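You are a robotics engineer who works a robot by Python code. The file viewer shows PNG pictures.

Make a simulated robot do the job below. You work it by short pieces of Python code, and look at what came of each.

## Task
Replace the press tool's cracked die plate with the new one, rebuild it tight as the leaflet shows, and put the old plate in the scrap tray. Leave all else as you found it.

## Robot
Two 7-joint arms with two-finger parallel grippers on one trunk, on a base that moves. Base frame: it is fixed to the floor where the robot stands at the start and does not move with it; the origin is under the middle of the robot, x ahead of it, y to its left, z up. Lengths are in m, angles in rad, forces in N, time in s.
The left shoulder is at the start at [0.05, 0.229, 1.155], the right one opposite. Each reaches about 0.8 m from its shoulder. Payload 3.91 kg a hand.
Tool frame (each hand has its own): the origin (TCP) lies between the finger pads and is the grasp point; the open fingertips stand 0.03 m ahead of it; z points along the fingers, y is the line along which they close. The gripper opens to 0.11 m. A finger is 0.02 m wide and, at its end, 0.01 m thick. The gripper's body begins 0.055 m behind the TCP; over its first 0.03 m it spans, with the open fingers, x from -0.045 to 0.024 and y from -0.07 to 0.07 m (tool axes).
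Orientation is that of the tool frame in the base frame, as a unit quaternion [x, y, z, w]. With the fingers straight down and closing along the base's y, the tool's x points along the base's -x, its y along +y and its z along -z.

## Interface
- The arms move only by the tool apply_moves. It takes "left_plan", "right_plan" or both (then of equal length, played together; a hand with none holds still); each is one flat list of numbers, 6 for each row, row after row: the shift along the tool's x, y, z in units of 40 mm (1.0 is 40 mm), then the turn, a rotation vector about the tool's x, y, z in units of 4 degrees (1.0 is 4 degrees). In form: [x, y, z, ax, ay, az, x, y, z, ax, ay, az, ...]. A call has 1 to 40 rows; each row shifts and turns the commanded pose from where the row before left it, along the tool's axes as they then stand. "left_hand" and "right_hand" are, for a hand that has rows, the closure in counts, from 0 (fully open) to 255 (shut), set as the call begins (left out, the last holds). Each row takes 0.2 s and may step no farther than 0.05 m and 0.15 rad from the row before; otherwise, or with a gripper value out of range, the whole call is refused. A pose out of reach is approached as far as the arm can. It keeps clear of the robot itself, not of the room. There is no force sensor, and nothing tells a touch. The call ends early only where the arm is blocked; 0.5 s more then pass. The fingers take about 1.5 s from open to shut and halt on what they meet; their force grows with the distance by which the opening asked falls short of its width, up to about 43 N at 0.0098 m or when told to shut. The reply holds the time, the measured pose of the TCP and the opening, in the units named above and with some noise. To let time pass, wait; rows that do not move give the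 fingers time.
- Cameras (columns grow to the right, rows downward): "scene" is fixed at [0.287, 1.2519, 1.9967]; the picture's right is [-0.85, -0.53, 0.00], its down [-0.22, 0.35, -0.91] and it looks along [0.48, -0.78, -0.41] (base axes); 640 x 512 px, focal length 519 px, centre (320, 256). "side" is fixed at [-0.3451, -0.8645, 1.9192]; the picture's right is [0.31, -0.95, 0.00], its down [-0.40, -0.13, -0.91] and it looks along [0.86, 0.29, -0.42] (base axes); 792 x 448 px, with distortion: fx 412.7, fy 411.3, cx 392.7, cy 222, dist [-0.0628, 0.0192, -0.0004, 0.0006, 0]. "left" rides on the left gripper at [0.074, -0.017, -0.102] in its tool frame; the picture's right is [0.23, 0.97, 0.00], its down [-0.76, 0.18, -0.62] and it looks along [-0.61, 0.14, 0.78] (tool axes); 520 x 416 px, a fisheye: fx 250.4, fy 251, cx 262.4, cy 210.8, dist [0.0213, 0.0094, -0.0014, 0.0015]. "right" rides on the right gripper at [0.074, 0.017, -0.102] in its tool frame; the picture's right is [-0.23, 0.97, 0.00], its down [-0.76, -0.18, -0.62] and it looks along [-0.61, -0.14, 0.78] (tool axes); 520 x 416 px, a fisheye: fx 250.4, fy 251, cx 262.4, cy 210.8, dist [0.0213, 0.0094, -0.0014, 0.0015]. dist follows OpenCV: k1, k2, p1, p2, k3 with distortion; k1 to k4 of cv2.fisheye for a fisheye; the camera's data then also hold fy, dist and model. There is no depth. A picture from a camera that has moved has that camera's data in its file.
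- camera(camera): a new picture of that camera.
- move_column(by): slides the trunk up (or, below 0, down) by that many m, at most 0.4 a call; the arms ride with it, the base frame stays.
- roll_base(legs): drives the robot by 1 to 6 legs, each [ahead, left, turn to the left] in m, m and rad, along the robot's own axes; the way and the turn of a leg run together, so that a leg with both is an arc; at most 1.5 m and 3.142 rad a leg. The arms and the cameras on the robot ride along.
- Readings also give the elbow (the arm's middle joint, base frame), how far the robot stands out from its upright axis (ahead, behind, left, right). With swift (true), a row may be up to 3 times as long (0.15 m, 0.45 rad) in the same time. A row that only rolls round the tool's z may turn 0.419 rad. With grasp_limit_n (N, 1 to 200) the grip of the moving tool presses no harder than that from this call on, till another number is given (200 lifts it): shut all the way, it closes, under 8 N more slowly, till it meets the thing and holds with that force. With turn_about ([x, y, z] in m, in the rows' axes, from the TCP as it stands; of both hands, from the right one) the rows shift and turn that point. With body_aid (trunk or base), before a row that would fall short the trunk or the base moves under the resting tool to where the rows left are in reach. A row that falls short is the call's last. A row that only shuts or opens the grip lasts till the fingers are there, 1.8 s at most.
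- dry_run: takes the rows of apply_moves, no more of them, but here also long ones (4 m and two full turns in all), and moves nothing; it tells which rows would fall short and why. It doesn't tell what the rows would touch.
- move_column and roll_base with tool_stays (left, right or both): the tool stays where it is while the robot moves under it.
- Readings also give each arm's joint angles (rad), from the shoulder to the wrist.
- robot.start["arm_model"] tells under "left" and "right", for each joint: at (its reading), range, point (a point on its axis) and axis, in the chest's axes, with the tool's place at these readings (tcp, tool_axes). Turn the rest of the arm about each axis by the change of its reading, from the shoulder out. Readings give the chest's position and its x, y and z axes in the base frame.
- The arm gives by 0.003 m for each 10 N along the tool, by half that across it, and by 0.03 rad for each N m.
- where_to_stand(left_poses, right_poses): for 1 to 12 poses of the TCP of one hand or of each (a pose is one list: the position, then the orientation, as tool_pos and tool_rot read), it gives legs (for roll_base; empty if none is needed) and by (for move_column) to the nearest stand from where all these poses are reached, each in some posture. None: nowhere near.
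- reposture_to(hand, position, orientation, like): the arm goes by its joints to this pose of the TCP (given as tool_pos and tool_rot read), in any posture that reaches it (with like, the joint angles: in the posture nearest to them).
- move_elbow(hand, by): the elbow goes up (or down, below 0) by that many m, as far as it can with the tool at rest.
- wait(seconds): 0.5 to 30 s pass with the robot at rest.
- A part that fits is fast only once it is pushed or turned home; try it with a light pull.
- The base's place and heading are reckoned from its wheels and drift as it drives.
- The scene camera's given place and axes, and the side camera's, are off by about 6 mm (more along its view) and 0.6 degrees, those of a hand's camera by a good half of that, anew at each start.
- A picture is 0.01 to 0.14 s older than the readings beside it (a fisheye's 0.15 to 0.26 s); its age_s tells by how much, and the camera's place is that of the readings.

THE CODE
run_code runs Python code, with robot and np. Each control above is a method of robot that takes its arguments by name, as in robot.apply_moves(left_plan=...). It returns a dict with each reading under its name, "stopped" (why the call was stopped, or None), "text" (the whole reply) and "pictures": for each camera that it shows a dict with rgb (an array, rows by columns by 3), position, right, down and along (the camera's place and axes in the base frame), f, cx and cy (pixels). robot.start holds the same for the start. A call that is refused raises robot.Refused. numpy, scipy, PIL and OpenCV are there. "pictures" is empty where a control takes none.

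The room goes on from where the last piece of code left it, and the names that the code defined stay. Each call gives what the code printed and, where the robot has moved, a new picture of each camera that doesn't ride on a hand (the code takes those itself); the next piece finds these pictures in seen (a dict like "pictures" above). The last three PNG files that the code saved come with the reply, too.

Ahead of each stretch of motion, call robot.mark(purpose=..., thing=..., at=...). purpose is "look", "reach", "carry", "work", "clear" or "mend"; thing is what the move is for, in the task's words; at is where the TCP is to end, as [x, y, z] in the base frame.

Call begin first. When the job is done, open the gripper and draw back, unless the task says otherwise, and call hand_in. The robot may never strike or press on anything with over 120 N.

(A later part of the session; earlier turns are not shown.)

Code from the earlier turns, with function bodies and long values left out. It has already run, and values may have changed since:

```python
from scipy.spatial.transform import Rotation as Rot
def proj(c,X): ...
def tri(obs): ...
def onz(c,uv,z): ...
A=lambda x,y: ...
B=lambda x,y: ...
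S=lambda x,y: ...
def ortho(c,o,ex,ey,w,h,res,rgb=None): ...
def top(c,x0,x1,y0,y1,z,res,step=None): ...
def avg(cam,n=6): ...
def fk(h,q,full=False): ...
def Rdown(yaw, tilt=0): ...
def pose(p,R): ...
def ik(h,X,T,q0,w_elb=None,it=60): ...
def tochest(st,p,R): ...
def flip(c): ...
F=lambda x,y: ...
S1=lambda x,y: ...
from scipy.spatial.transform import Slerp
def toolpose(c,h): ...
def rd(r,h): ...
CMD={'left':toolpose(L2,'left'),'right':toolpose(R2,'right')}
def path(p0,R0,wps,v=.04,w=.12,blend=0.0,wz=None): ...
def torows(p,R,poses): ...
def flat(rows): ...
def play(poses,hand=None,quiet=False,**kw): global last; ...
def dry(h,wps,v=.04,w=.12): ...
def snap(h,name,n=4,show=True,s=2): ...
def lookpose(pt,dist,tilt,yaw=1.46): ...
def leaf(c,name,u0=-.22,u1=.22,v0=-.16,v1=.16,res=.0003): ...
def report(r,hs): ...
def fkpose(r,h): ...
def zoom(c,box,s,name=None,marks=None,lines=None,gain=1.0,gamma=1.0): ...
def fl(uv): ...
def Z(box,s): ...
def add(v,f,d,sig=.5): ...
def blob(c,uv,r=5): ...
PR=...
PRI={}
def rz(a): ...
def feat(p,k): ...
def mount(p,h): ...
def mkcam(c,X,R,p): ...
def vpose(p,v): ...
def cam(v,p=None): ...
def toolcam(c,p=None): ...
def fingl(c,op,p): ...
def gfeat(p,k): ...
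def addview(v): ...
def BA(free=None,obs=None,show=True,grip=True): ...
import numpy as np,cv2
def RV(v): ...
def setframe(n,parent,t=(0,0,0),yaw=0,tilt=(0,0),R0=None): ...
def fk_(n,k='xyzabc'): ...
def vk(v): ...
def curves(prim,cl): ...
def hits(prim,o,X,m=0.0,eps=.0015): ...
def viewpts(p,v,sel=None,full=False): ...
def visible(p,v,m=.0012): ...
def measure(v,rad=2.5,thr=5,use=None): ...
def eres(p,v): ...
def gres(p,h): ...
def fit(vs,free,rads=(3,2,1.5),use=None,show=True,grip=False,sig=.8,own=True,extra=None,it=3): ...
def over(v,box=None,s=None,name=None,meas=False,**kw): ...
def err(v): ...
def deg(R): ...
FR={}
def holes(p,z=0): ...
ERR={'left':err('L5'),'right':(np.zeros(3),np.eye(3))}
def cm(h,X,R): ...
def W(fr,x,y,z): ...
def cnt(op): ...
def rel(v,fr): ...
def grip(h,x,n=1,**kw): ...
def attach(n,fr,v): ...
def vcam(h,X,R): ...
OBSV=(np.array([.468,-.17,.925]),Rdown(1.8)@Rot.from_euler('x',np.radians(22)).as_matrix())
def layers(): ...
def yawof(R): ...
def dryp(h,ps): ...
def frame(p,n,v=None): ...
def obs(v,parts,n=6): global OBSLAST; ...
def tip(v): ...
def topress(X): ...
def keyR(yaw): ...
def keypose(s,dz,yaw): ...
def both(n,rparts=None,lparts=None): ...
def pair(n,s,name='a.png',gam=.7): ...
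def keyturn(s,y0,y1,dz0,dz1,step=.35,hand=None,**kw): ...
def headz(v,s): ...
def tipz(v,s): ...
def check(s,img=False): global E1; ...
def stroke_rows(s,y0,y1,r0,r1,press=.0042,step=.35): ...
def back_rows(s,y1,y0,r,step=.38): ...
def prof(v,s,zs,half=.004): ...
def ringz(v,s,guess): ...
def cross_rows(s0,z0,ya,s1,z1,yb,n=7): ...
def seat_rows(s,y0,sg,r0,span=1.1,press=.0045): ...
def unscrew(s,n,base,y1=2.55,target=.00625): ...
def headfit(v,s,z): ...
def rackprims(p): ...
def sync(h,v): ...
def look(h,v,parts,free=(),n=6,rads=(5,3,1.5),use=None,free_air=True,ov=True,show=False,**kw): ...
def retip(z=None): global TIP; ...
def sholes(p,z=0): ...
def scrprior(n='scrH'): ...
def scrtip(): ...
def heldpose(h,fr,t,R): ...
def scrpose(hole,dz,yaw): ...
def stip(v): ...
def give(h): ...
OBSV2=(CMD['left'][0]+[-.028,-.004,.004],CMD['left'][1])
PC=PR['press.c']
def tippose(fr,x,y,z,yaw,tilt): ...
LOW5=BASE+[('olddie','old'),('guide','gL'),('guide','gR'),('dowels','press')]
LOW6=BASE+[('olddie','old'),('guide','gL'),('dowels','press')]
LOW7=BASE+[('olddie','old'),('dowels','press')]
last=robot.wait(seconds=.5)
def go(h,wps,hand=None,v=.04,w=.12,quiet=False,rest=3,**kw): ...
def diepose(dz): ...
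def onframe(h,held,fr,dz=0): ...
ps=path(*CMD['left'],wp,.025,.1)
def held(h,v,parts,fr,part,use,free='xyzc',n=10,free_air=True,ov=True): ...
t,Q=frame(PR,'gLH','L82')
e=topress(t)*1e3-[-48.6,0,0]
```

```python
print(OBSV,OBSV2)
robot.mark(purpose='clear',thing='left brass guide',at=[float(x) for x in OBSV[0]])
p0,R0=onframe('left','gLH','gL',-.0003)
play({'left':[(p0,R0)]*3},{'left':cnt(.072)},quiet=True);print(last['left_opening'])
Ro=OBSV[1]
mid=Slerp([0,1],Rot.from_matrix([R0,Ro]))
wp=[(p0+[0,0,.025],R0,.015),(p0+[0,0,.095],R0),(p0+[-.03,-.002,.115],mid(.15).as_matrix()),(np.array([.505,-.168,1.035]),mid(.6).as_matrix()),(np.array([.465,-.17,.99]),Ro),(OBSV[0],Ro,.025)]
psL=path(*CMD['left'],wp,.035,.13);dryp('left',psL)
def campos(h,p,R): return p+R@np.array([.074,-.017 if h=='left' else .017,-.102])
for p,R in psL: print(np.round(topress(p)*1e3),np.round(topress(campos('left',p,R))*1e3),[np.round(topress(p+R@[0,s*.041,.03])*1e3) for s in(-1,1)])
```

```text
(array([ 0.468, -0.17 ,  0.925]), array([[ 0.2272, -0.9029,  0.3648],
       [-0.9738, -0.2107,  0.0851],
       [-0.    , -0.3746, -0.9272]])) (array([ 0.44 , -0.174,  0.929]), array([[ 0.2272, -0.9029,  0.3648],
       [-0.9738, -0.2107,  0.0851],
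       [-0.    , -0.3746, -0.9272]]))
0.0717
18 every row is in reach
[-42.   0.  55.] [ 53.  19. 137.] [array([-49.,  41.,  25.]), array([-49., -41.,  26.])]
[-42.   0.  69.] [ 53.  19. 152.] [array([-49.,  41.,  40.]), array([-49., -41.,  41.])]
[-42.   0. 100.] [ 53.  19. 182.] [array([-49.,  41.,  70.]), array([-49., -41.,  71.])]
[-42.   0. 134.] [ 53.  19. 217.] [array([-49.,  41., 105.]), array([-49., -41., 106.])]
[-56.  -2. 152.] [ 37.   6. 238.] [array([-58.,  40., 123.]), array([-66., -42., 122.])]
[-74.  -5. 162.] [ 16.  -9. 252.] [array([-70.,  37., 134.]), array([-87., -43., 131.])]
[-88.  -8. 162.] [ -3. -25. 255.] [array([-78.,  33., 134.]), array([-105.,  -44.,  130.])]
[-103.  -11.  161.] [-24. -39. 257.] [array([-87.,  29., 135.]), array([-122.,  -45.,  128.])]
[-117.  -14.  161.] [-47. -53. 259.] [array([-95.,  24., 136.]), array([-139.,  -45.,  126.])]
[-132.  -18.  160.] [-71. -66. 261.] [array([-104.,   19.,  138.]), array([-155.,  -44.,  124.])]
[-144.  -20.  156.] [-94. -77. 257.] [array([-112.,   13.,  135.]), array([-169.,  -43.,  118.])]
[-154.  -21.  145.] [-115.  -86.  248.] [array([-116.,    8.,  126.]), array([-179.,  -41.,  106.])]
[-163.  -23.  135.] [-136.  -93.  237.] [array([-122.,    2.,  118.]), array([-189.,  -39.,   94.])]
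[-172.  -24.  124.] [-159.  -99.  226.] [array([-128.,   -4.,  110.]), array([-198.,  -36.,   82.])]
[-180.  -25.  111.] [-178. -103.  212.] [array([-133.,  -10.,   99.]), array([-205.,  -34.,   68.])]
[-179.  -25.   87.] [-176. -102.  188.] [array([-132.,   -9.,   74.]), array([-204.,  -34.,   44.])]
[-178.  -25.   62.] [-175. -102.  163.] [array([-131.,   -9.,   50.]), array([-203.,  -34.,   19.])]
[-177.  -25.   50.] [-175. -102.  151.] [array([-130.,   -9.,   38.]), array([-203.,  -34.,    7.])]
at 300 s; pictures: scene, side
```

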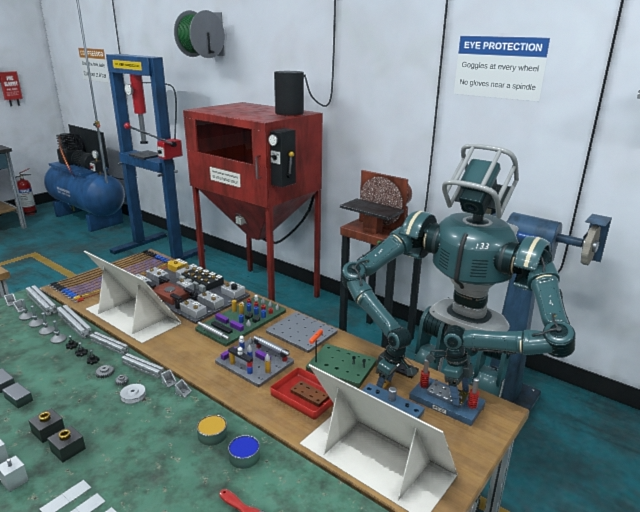

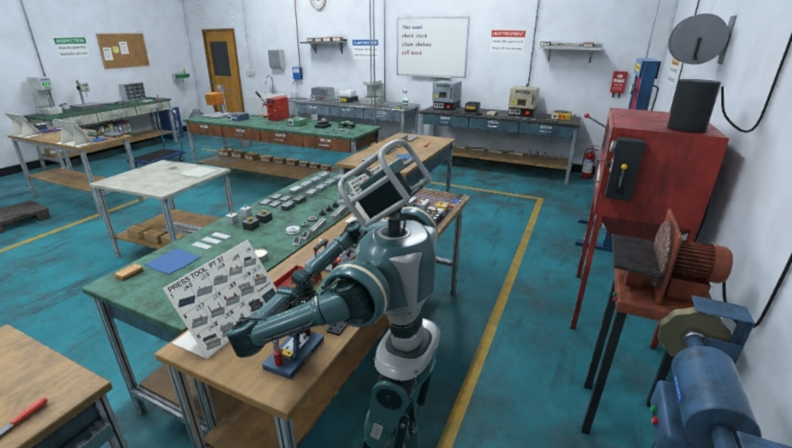

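```python
wp=[(p0+[0,0,.025],R0,.015),(p0+[0,0,.098],R0),(p0+[-.03,-.002,.118],mid(.15).as_matrix()),(np.array([.495,-.168,1.035]),mid(.65).as_matrix()),(np.array([.445,-.173,.99]),Ro),(OBSV2[0],Ro,.025)]
psL=path(*CMD['left'],wp,.035,.13)
pf,Rf=onframe('right','gRH','gR',0)
q0,Q0=CMD['right']
wp=[(q0+[0,0,.02],Q0,.015),(q0+[-0.003,0,.10],Q0),(np.array([.825,-.131,1.028]),Rf),(np.array([.745,-.152,1.036]),Rf),(pf+[0.003,0,.104],Rf),(pf+[0,0,.07],Rf,.025),(pf+[0,0,.027],Rf,.015)]
psR=path(*CMD['right'],wp,.025,.1);dryp('right',psR)
print(np.round([topress(p)*1e3 for p,R in psR]).tolist())
play({'left':psL[:4]},quiet=True)
robot.mark(purpose='carry',thing='right brass guide',at=[float(x) for x in pf])
play({'left':psL[4:],'right':psR+[psR[-1]]*3})
held('right','R85',LOW6,'gRH','guide',['base','pillars','olddie'])
look('left','O85',LOW6+[('guide','gRH@R85')],use=['base','pillars','olddie'],n=8);OBSLAST='O85'
```

```text
18 right hand would fall short: row 10, 11, 12, 13, 14, 15, 16, 17, 18 (row 10: the arm would meet the other arm; short by 0.011 m and 0.0 rad; the last pose is in reach with the trunk moved by -0.2 m; with body_aid the robot looks for a place from which the rows are in reach)
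[[204.0, 59.0, 15.0], [204.0, 59.0, 31.0], [203.0, 59.0, 55.0], [202.0, 59.0, 79.0], [201.0, 59.0, 104.0], [191.0, 55.0, 125.0], [179.0, 50.0, 145.0], [160.0, 43.0, 154.0], [137.0, 34.0, 157.0], [115.0, 26.0, 159.0], [92.0, 18.0, 160.0], [69.0, 10.0, 156.0], [46.0, 2.0, 152.0], [41.0, 0.0, 131.0], [40.0, 0.0, 111.0], [40.0, 0.0, 96.0], [40.0, 0.0, 81.0], [40.0, 0.0, 74.0]]
left t 305.7 pos [ 0.44   -0.174   0.9279] err mm [ 0.   0.  -1.1] deg [0.07 0.17 0.04] open 0.0717 q [ 1.02  1.42 -1.58  2.05 -1.66  0.81 -2.25] chest z 1.2762
right t 305.7 pos [ 0.6886 -0.1664  0.9475] err mm [ 2.2 -0.7 -1.7] deg [-0.    0.17  0.13] open 0.0575 q [ 1.32 -0.07 -1.76  1.42 -1.81  1.59 -0.05] chest z 1.2762
R85 n 338 med 0.29 true [ 0.6874 -0.1681  0.9492] true-cmd [ 1.07 -2.45  0.05] [0.14 0.02 0.1 ] corr [-0.1 -1.6  1.4  1.9 -3.5  1. ]
gRH in press [49.19 -1.87 51.65] [  -0.13   -0.1  -179.98] in tool [-2.83, 0.2, 23.78, 0.0, 0.0, 0.87]
O85 n 286 med 0.17 true [ 0.4428 -0.175   0.9285] true-cmd [ 2.83 -0.96 -0.52] [0.15 0.03 0.07] corr [ 2.5 -0.4 -1.   1.8 -2.3 -1.6]
at 306 s; pictures: scene, side, R85o.png, O85o.png
```

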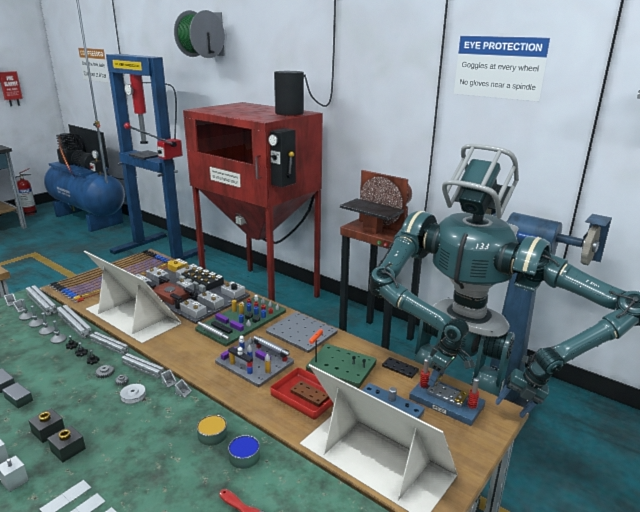

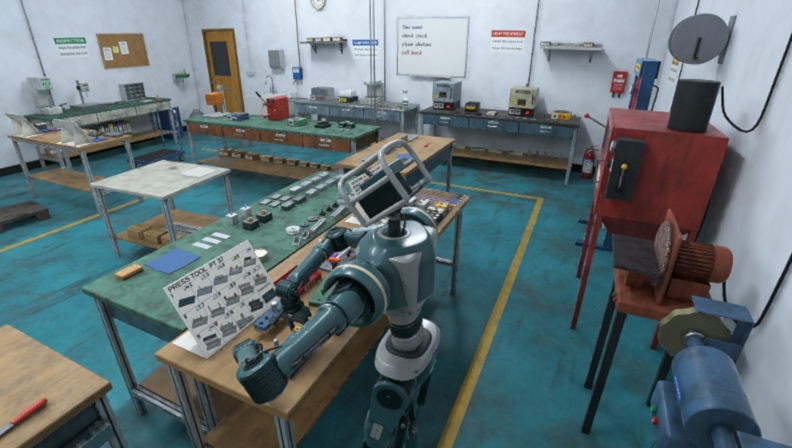

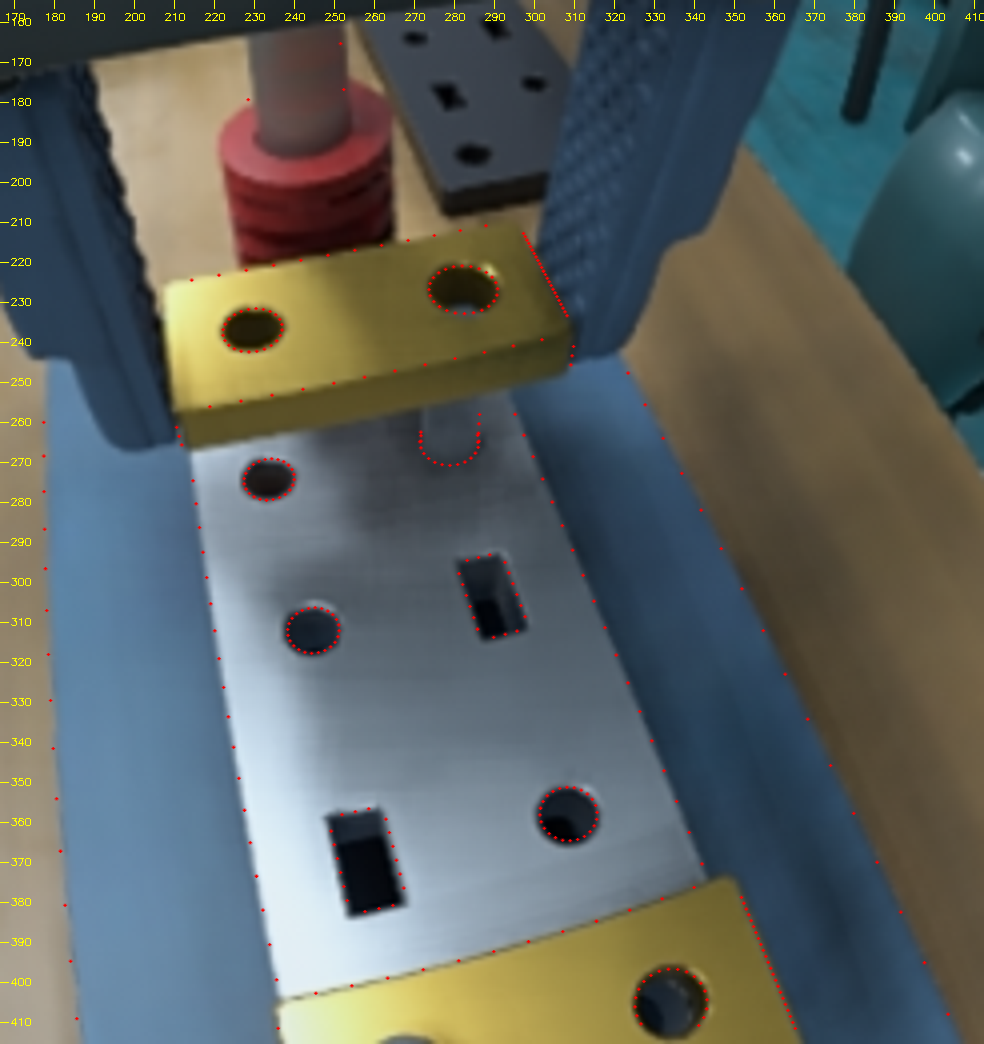

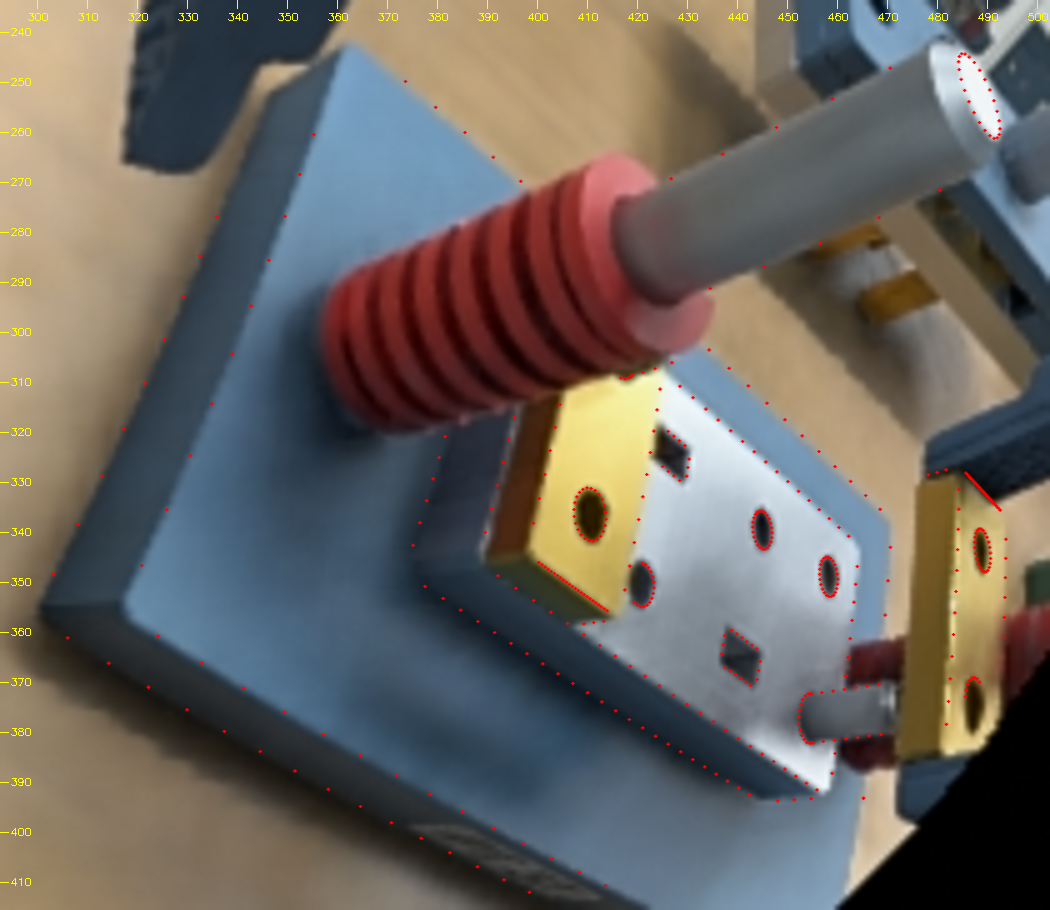

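```python
go('right',[onframe('right','gRH','gR',.0218)],v=.004,w=.01)
held('right','R86',LOW6,'gRH','guide',['base','pillars','olddie'],free='',ov=False)
t,Q=frame(PR,'gRH','R86');e=topress(t)*1e3-[48.6,0,0]
if np.hypot(e[0],e[1])<1.3:
    go('right',[onframe('right','gRH','gR',.0205),onframe('right','gRH','gR',.012)],v=.0025,w=.01,rest=2)
    print('give',give('right'))
    held('right','R87',LOW6,'gRH','guide',['base','pillars','olddie'],free='',free_air=False)
```

```text
right t 306.8 pos [ 0.686  -0.1652  0.9441] err mm [-1.6 -0.7  0.5] deg [0.1  0.07 0.05] open 0.0575 q [ 1.32 -0.08 -1.76  1.4  -1.81  1.58 -0.06] chest z 1.2762
R86 n 165 med 0.33 true [ 0.6871 -0.1663  0.945 ] true-cmd [-0.54 -1.86  1.42] [0.25 0.21 0.19] corr [ 0.3 -1.3  0.4  2.3 -0.7  2.7]
gRH in press [48.53 -0.11 47.43] [  -0.12   -0.39 -179.82] in tool [-2.83, 0.2, 23.78, 0.0, 0.0, 0.87]
right t 308.5 pos [ 0.6863 -0.1655  0.9338] err mm [-0.  -0.6 -0.9] deg [ 0.01 -0.38 -0.1 ] open 0.0575 q [ 1.3  -0.09 -1.78  1.37 -1.82  1.58 -0.06] chest z 1.2762
give -0.0008980815779615625
R87 n 148 med 0.32 true [ 0.6874 -0.1654  0.9352] true-cmd [ 1.15 -0.48  0.47] [ 0.05 -0.51 -0.2 ] corr [ 1.1 -3.1  0.2  2.1 -2.9  2.7]
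gRH in press [49.21  0.73 37.72] [  0.03   0.59 179.7 ] in tool [-2.83, 0.2, 23.78, 0.0, 0.0, 0.87]
at 309 s; pictures: scene, side, R87o.png
```

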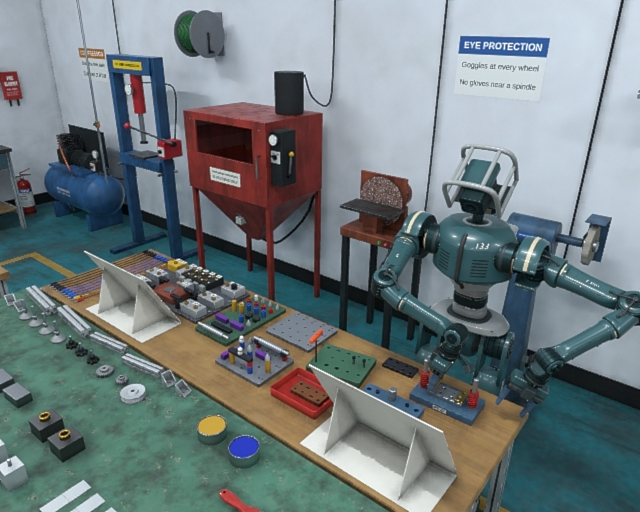

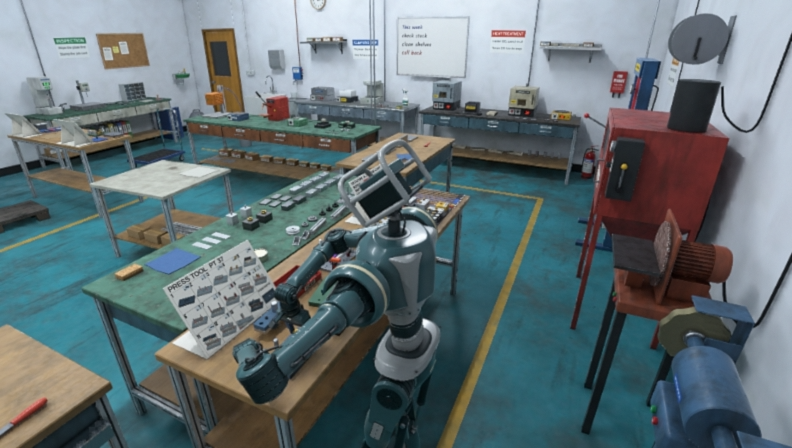

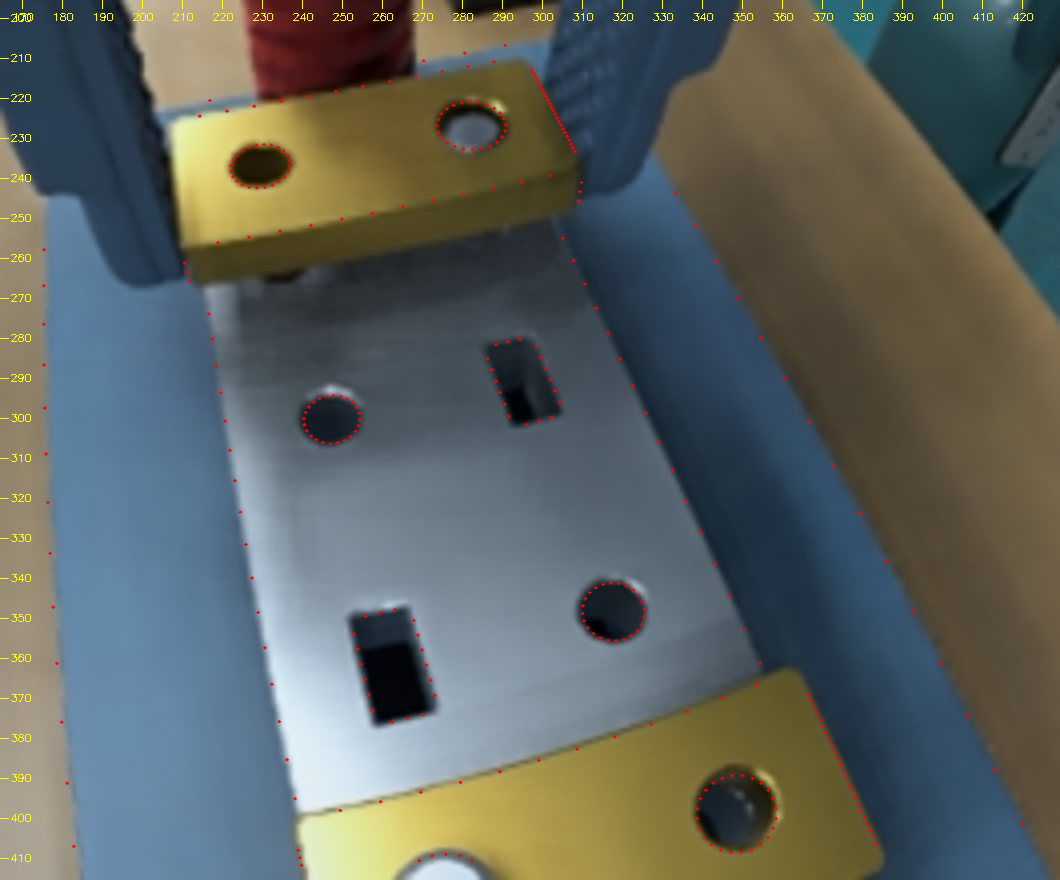

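```python
e,E=ERR['right'];ERR['right']=(e+[.0005,.0005,0],RV([0,-.006,-.003])@E)
go('right',[(*onframe('right','gRH','gR',.002),.004),(*onframe('right','gRH','gR',-.002),.002)],w=.01,rest=2)
print('give',give('right'))
held('right','R88',LOW6,'gRH','guide',['base','pillars','olddie'],free='xyzc',free_air=False)
obs('O88',LOW5,8);fit(['O88'],[],rads=(2,1.5),use=['base','pillars','olddie'],show=False);over('O88')
```

```text
right t 310.2 pos [ 0.6861 -0.164   0.9231] err mm [0.3 1.4 2.4] deg [ 0.14 -0.27 -0.15] open 0.0575 q [ 1.28 -0.09 -1.79  1.35 -1.84  1.55 -0.07] chest z 1.2762
give 0.002401918422038518
R88 n 292 med 0.30 true [ 0.6859 -0.166   0.924 ] true-cmd [ 0.09 -0.55  3.32] [ 0.29 -0.68 -0.12] corr [-0.  -2.1  0.3  2.3 -4.5  1.2]
gRH in press [47.44  0.13 26.65] [ -0.22   0.4  179.8 ] in tool [-2.67, 0.19, 23.61, 0.0, 0.0, 3.57]
O88 cam-tool [ 0.4404 -0.1749  0.9295] vs cmd mm [ 0.2 -0.6  0.8] deg [0.02 0.   0.07]
at 310 s; pictures: scene, side, R88o.png, O88o.png
```

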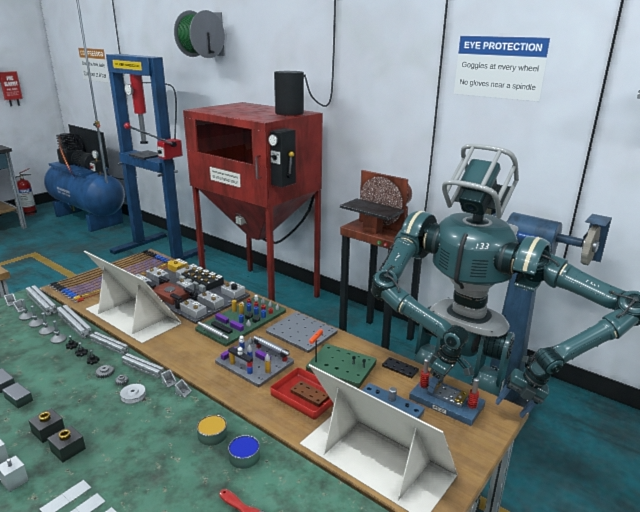

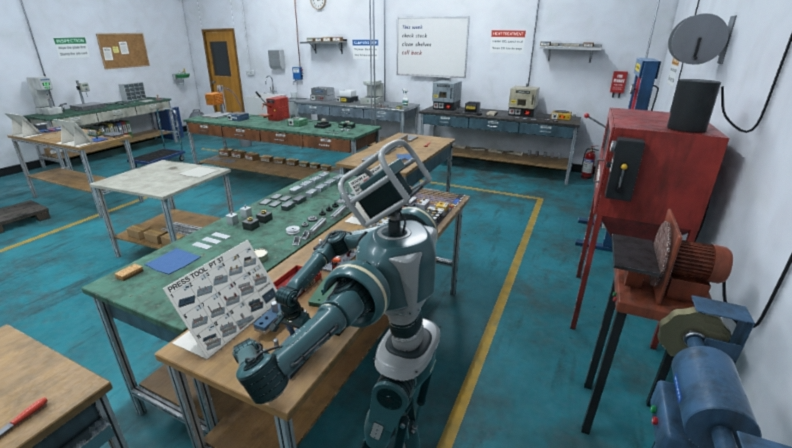

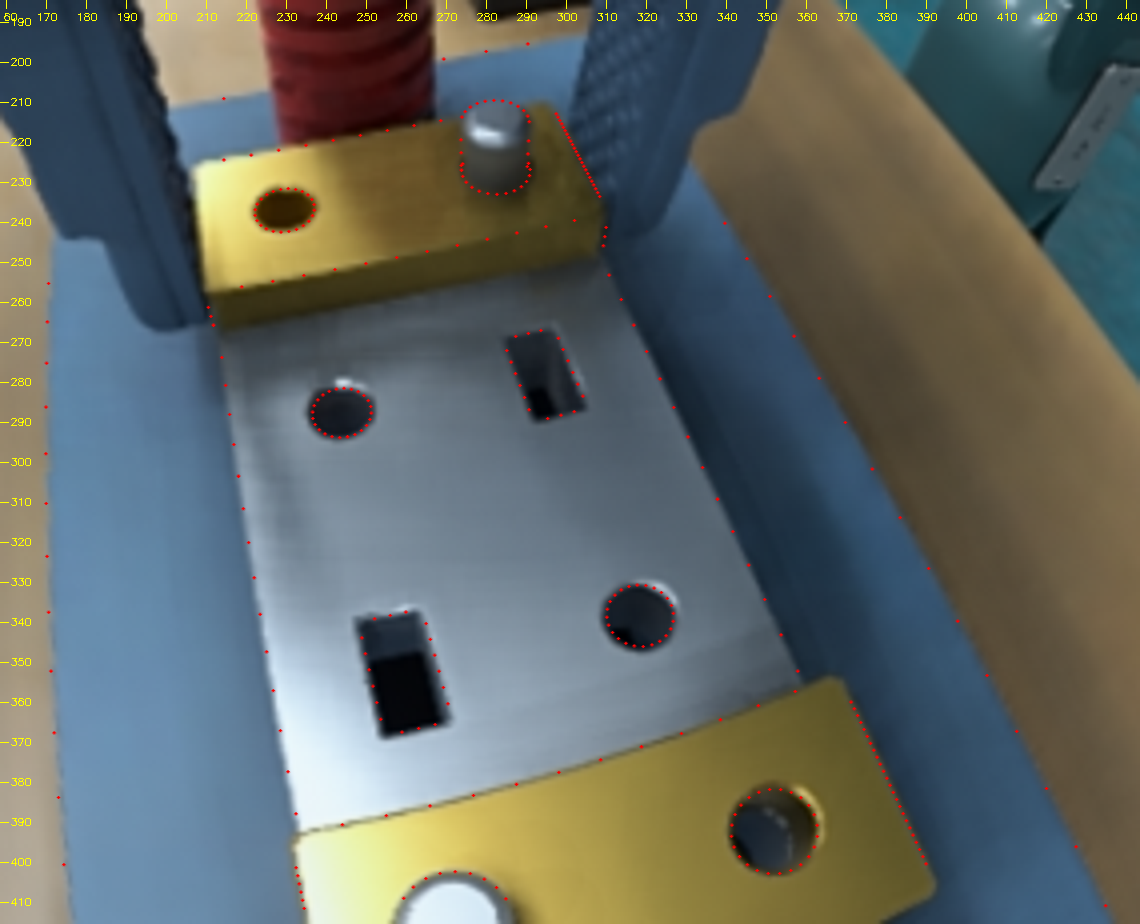

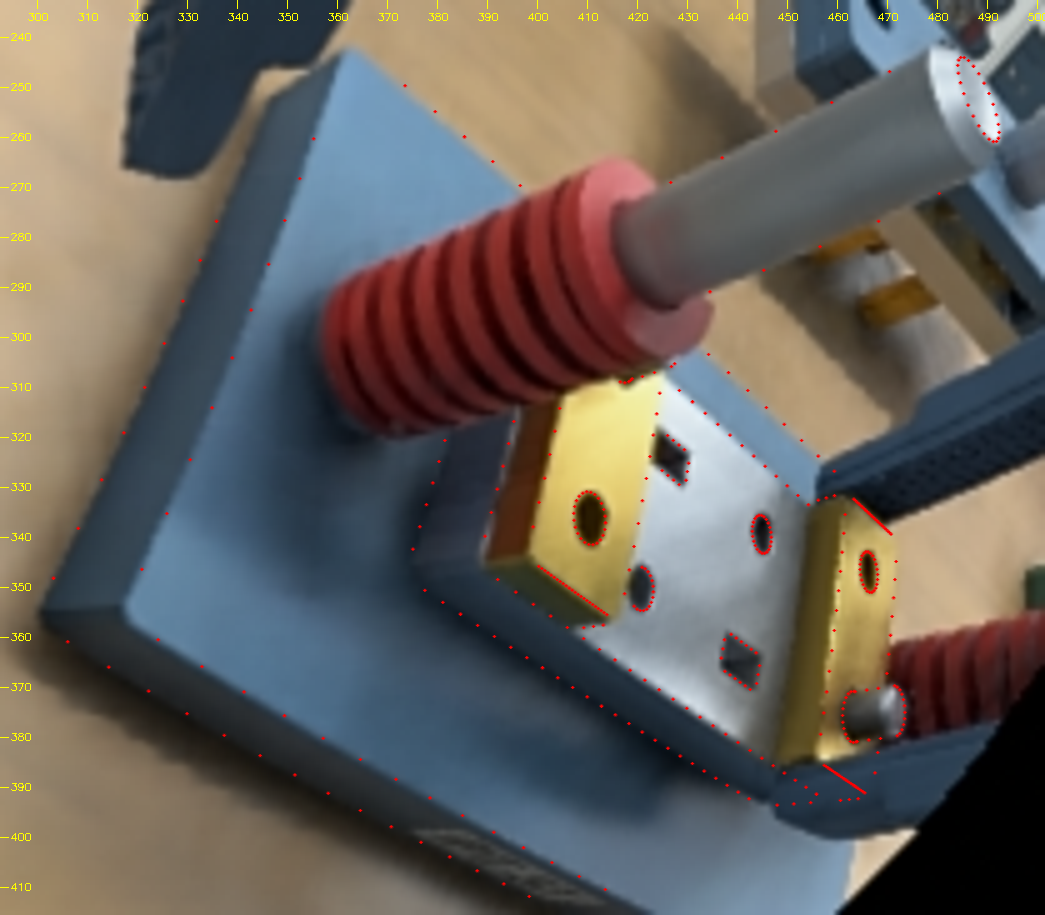

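```python
print([round(PR[k],4) for k in fk_('strip')],[round(PR[k],4) for k in fk_('stripB')],FR['stripH'])
p0,R0=onframe('right','gRH','gR',-.0003)
ps_,Rs_=onframe('right','stripH','stripB',.035)
robot.mark(purpose='clear',thing='right brass guide',at=[float(x) for x in p0+[0,0,.1]])
play({'right':[(p0,R0)]*3},{'right':cnt(.074)},quiet=True);print(last['right_opening'])
mid=Slerp([0,1],Rot.from_matrix([R0,Rs_]))
wp=[(p0+[0,0,.025],R0,.015),(p0+[0,0,.095],R0),(p0+[.03,-.012,.11],mid(.2).as_matrix()),(np.array([.80,-.225,1.02]),mid(.8).as_matrix()),(ps_+[-.005,0,.05],Rs_),(ps_,Rs_,.02)]
ps=path(*CMD['right'],wp,.035,.1)
for p,R in ps: print(np.round(topress(p)*1e3),np.round(topress(campos('right',p,R))*1e3),[np.round(topress(p+R@[0,s*.042,.03])*1e3) for s in(-1,1)])
```

```text
[0.0, 0.0, 0.0375, 0.0, 0.0, 0.0] [0.8525, -0.2535, 0.8625, 0.0, 0.0, -0.0874] ('tool', array([[-1.    ,  0.0017,  0.0041],
       [ 0.0017,  1.    , -0.0016],
       [-0.0041, -0.0016, -1.    ]]))
0.0747
[39.  0. 54.] [-55.  17. 137.] [array([ 46., -42.,  25.]), array([46., 42., 25.])]
[39.  0. 68.] [-55.  17. 152.] [array([ 46., -42.,  39.]), array([46., 42., 39.])]
[39.  0. 96.] [-55.  17. 179.] [array([ 46., -42.,  67.]), array([46., 42., 67.])]
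[ 39.   0. 129.] [-55.  17. 212.] [array([ 46., -42.,  99.]), array([46., 42., 99.])]
[ 56.  -5. 150.] [-36.  12. 236.] [array([ 62., -47., 121.]), array([ 62.,  37., 121.])]
[ 85. -15. 155.] [ -3.   1. 245.] [array([ 90., -57., 126.]), array([ 90.,  27., 125.])]
[115. -29. 151.] [ 30. -12. 245.] [array([118., -71., 121.]), array([118.,  13., 121.])]
[145. -42. 147.] [ 65. -25. 244.] [array([147., -84., 117.]), array([146.,   0., 117.])]
[170. -53. 133.] [ 93. -36. 233.] [array([171., -95., 103.]), array([170., -11., 103.])]
[190. -63. 109.] [116. -46. 211.] [array([ 191., -105.,   80.]), array([190., -21.,  79.])]
[208. -71.  87.] [134. -55. 189.] [array([ 208., -114.,   57.]), array([207., -30.,  57.])]
[210. -71.  68.] [136. -54. 171.] [array([ 210., -113.,   38.]), array([209., -29.,  38.])]
[211. -71.  50.] [138. -54. 152.] [array([ 212., -113.,   20.]), array([211., -29.,  19.])]
[212. -71.  40.] [139. -54. 143.] [array([ 212., -113.,   11.]), array([212., -29.,  10.])]
at 311 s; pictures: scene, side
```

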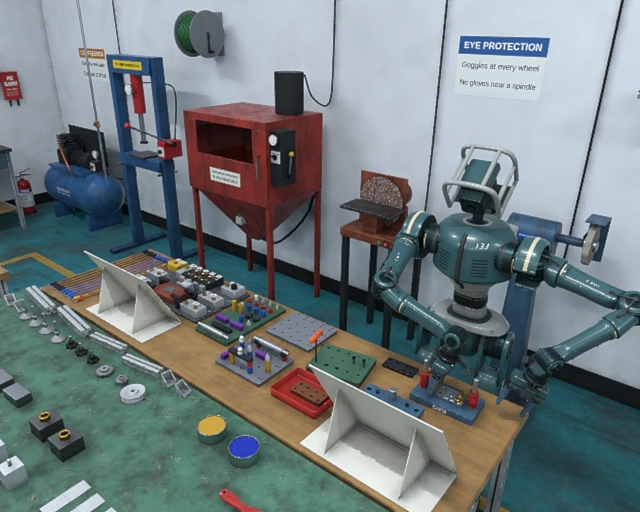

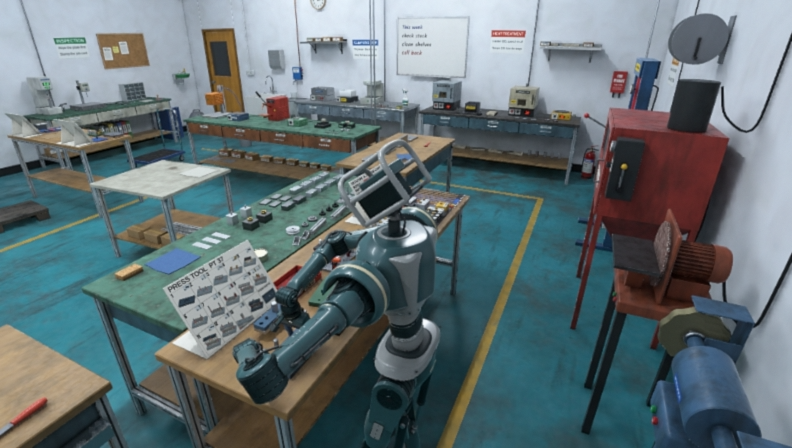

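```python
play({'right':ps[:4]},quiet=True)
robot.mark(purpose='reach',thing='stripper',at=[float(x) for x in ps_-[0,0,.035]])
play({'right':ps[4:]+[ps[-1]]*3})
c=look('right','R89',LOW5+[('strip','stripB')],free=fk_('stripB','xyc'),use=['base','pillars','strip'],n=8)
print([round(PR[k],4) for k in fk_('stripB')])
obs('O89',LOW5,8);fit(['O89'],[],rads=(2,1.5),use=['base','pillars','olddie'],show=False);over('O89')
```

```text
right t 315.1 pos [ 0.8499 -0.2531  0.916 ] err mm [-1.4 -0.1  0.7] deg [-0.13 -0.5  -0.24] open 0.0747 q [ 1.2   0.65 -1.79  2.11 -2.06  1.36 -0.04] chest z 1.2762
R89 n 254 med 0.25 true [ 0.8515 -0.253   0.9171] true-cmd [ 0.14 -0.07  1.79] [-0.3  -0.56 -0.35] corr [-0.  -0.  -0.4 -0.3 -1.7 -0. ]
[0.8521, -0.2537, 0.8625, 0.0, 0.0, -0.0882]
O89 cam-tool [ 0.4403 -0.1746  0.9296] vs cmd mm [ 0.2 -0.4  0.9] deg [ 0.   -0.01  0.07]
at 315 s; pictures: scene, side, R89o.png, O89o.png
```

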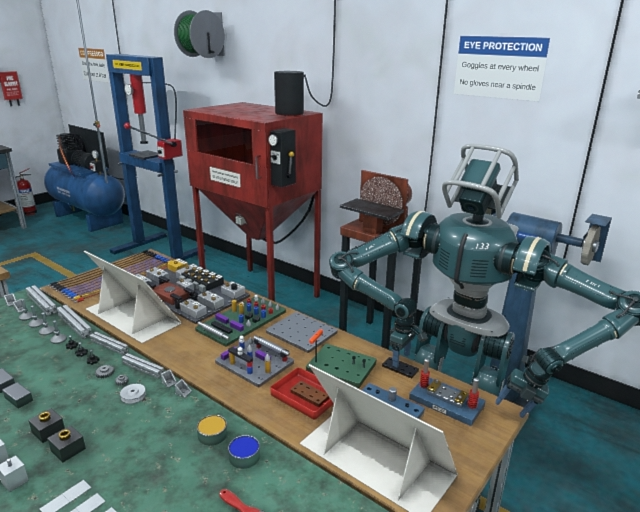

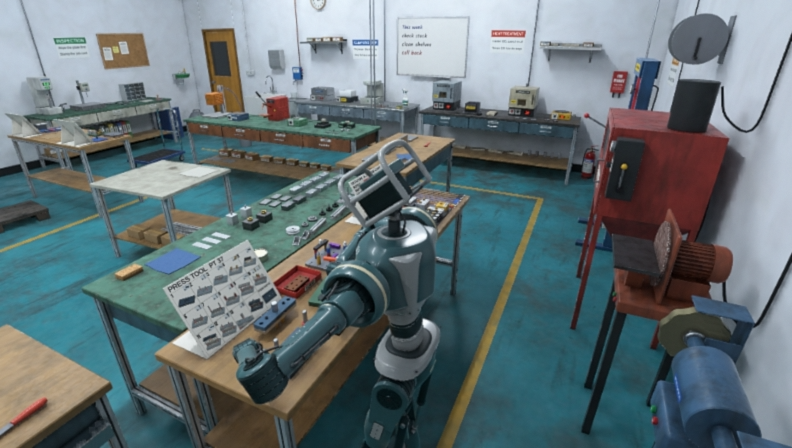

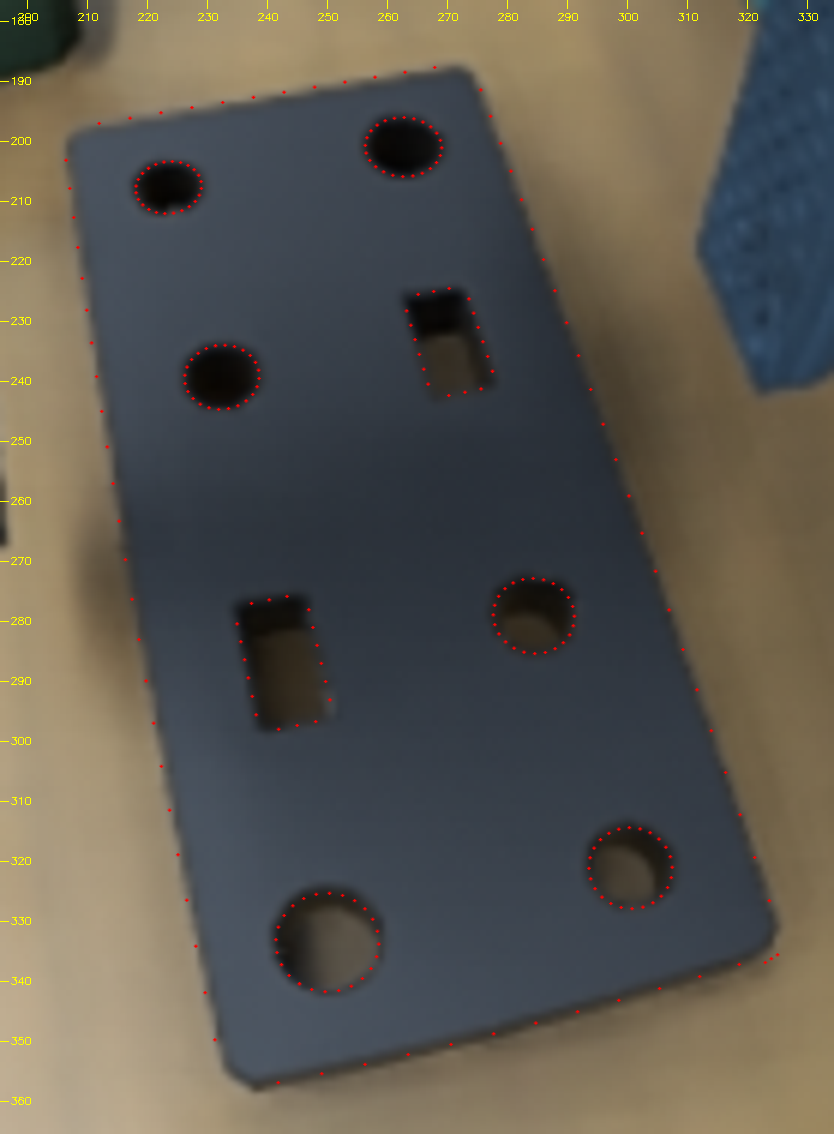

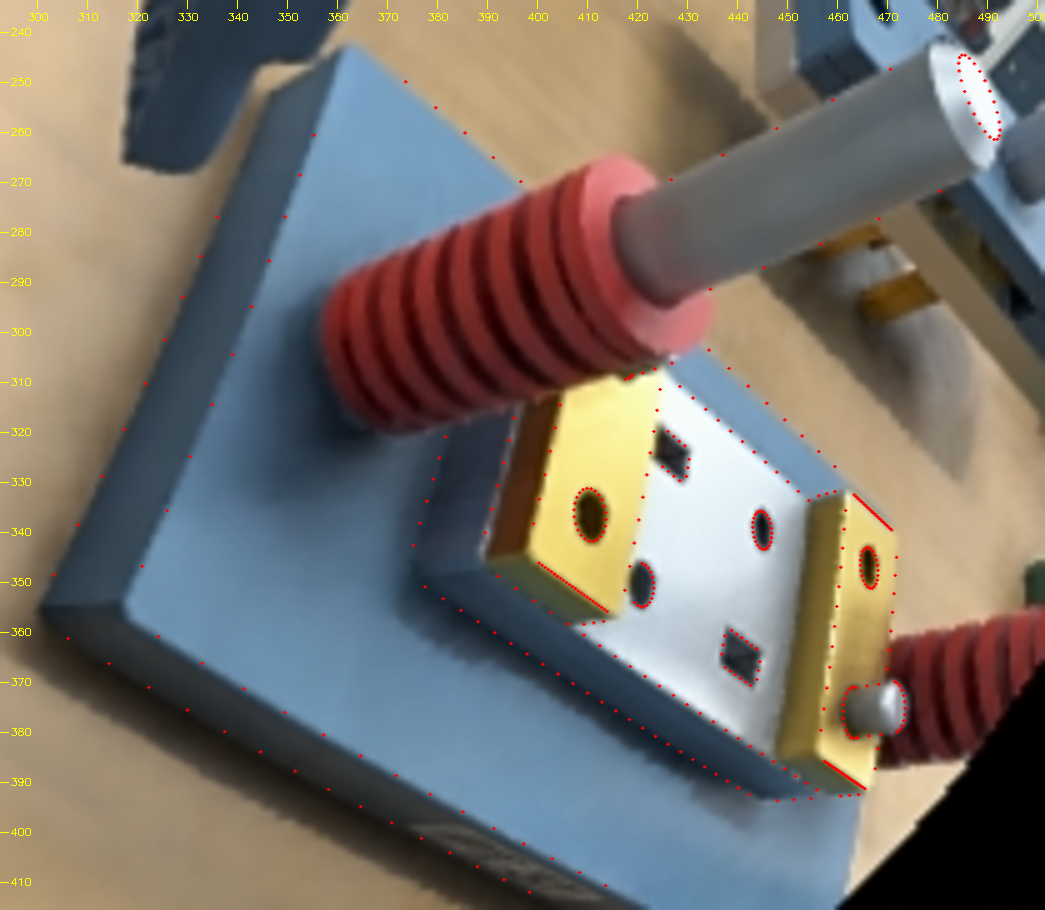

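```python
PR['stripH.z']+=.0012
g=onframe('right','stripH','stripB',0)
go('right',[(g[0]+[0,0,.012],g[1],.012),(g[0],g[1],.006)],v=.012,w=.05,rest=1)
grip('right',255)
pf,Rf=onframe('right','stripH','strip',0)
robot.mark(purpose='carry',thing='stripper',at=[float(x) for x in pf])
q0,Q0=CMD['right'];d=pf-W('press',0,0,.0572)
print(d)
wp=[(q0+[0,0,.015],Q0,.012),(q0+[-.01,-.008,.06],Q0),(W('press',.13,-.082,.09)+d,Rf),(W('press',.04,-.082,.092)+d,Rf),(W('press',.002,-.06,.092)+d,Rf),(W('press',0,-.01,.088)+d,Rf,.018),(pf+[0,0,.018],Rf,.012)]
ps=path(*CMD['right'],wp,.025,.1);dryp('right',ps)
print(np.round([topress(p)*1e3 for p,R in ps]).tolist())
```

```text
right t 316.4 pos [ 0.8517 -0.2522  0.8811] err mm [ 0.3  1.7 -0.7] deg [ 0.14 -0.    0.15] open 0.0747 q [ 1.13  0.64 -1.83  2.05 -2.14  1.3  -0.06] chest z 1.2762
right t 317.8 pos [ 0.8516 -0.2523  0.8811] err mm [ 0.2  1.6 -0.7] deg [ 0.14 -0.    0.15] open 0.0577 q [ 1.13  0.64 -1.83  2.05 -2.14  1.3  -0.06] chest z 1.2762
[-0.0007 -0.0002 -0.0003]
17 every row is in reach
[[212.0, -72.0, 13.0], [211.0, -73.0, 27.0], [207.0, -78.0, 51.0], [196.0, -81.0, 69.0], [172.0, -81.0, 76.0], [149.0, -82.0, 84.0], [125.0, -82.0, 90.0], [101.0, -82.0, 90.0], [76.0, -82.0, 91.0], [51.0, -82.0, 91.0], [29.0, -76.0, 92.0], [7.0, -64.0, 92.0], [1.0, -48.0, 91.0], [0.0, -30.0, 89.0], [-1.0, -12.0, 88.0], [-1.0, -4.0, 79.0], [-1.0, -0.0, 75.0]]
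at 318 s; pictures: scene, side
```

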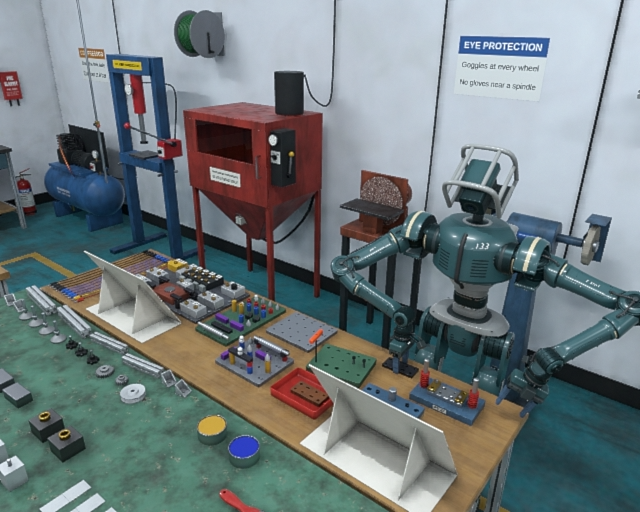

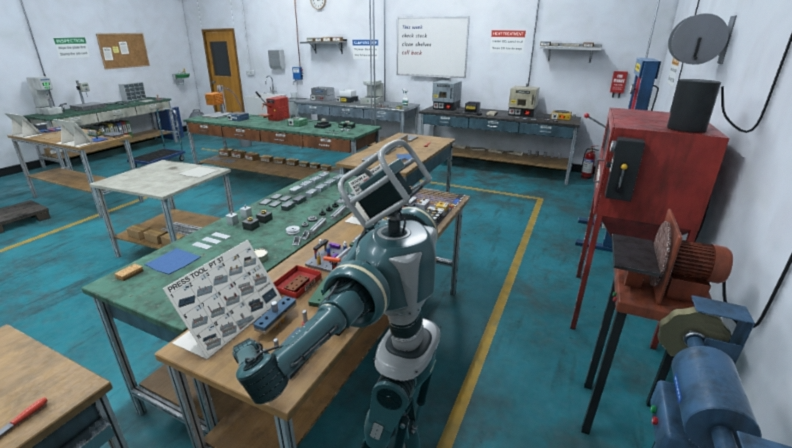

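```python
play({'right':ps+[ps[-1]]*3})
held('right','R90',LOW5,'stripH','strip',['base','pillars'])
obs('O90',LOW5+[('strip','stripH@R90')],8)
fit(['R90','O90'],fk_('stripH','xyzabc'),rads=(3,2,1.5),use=['base','pillars','strip'],show=False)
t,Q=frame(PR,'stripH','R90');print('in press',topress(t)*1e3,deg(rz(PC).T@Q),[round(PR[k]*1e3,2) for k in fk_('stripH')]);over('O90')
```

```text
right t 321.9 pos [ 0.6457 -0.1632  0.9503] err mm [-0.3 -1.   0.4] deg [0.26 0.22 0.23] open 0.0577 q [ 1.24 -0.05 -1.64  1.44 -1.9   1.47 -0.07] chest z 1.2762
R90 n 255 med 0.27 true [ 0.6469 -0.1631  0.951 ] true-cmd [ 0.89 -0.89  1.18] [-0.09  0.08  0.1 ] corr [ 0.6 -0.9 -0.8 -5.   0.3  0.3]
stripH in press [-0.   -0.88 55.97] [-0.04  0.18 -0.05] in tool [0.11, 0.22, 20.06, 0.0, 0.0, 3.9]
O90 cam-tool [ 0.4402 -0.1744  0.9294] vs cmd mm [ 0.1 -0.1  0.7] deg [-0.02 -0.01  0.07]
in press [ 1.0339 -1.5417 54.7592] [ 0.2456  0.0547 -0.0334] [-0.11, 0.16, 20.41, -0.52, -2.44, 3.52]
at 322 s; pictures: scene, side, R90o.png, O90o.png
```

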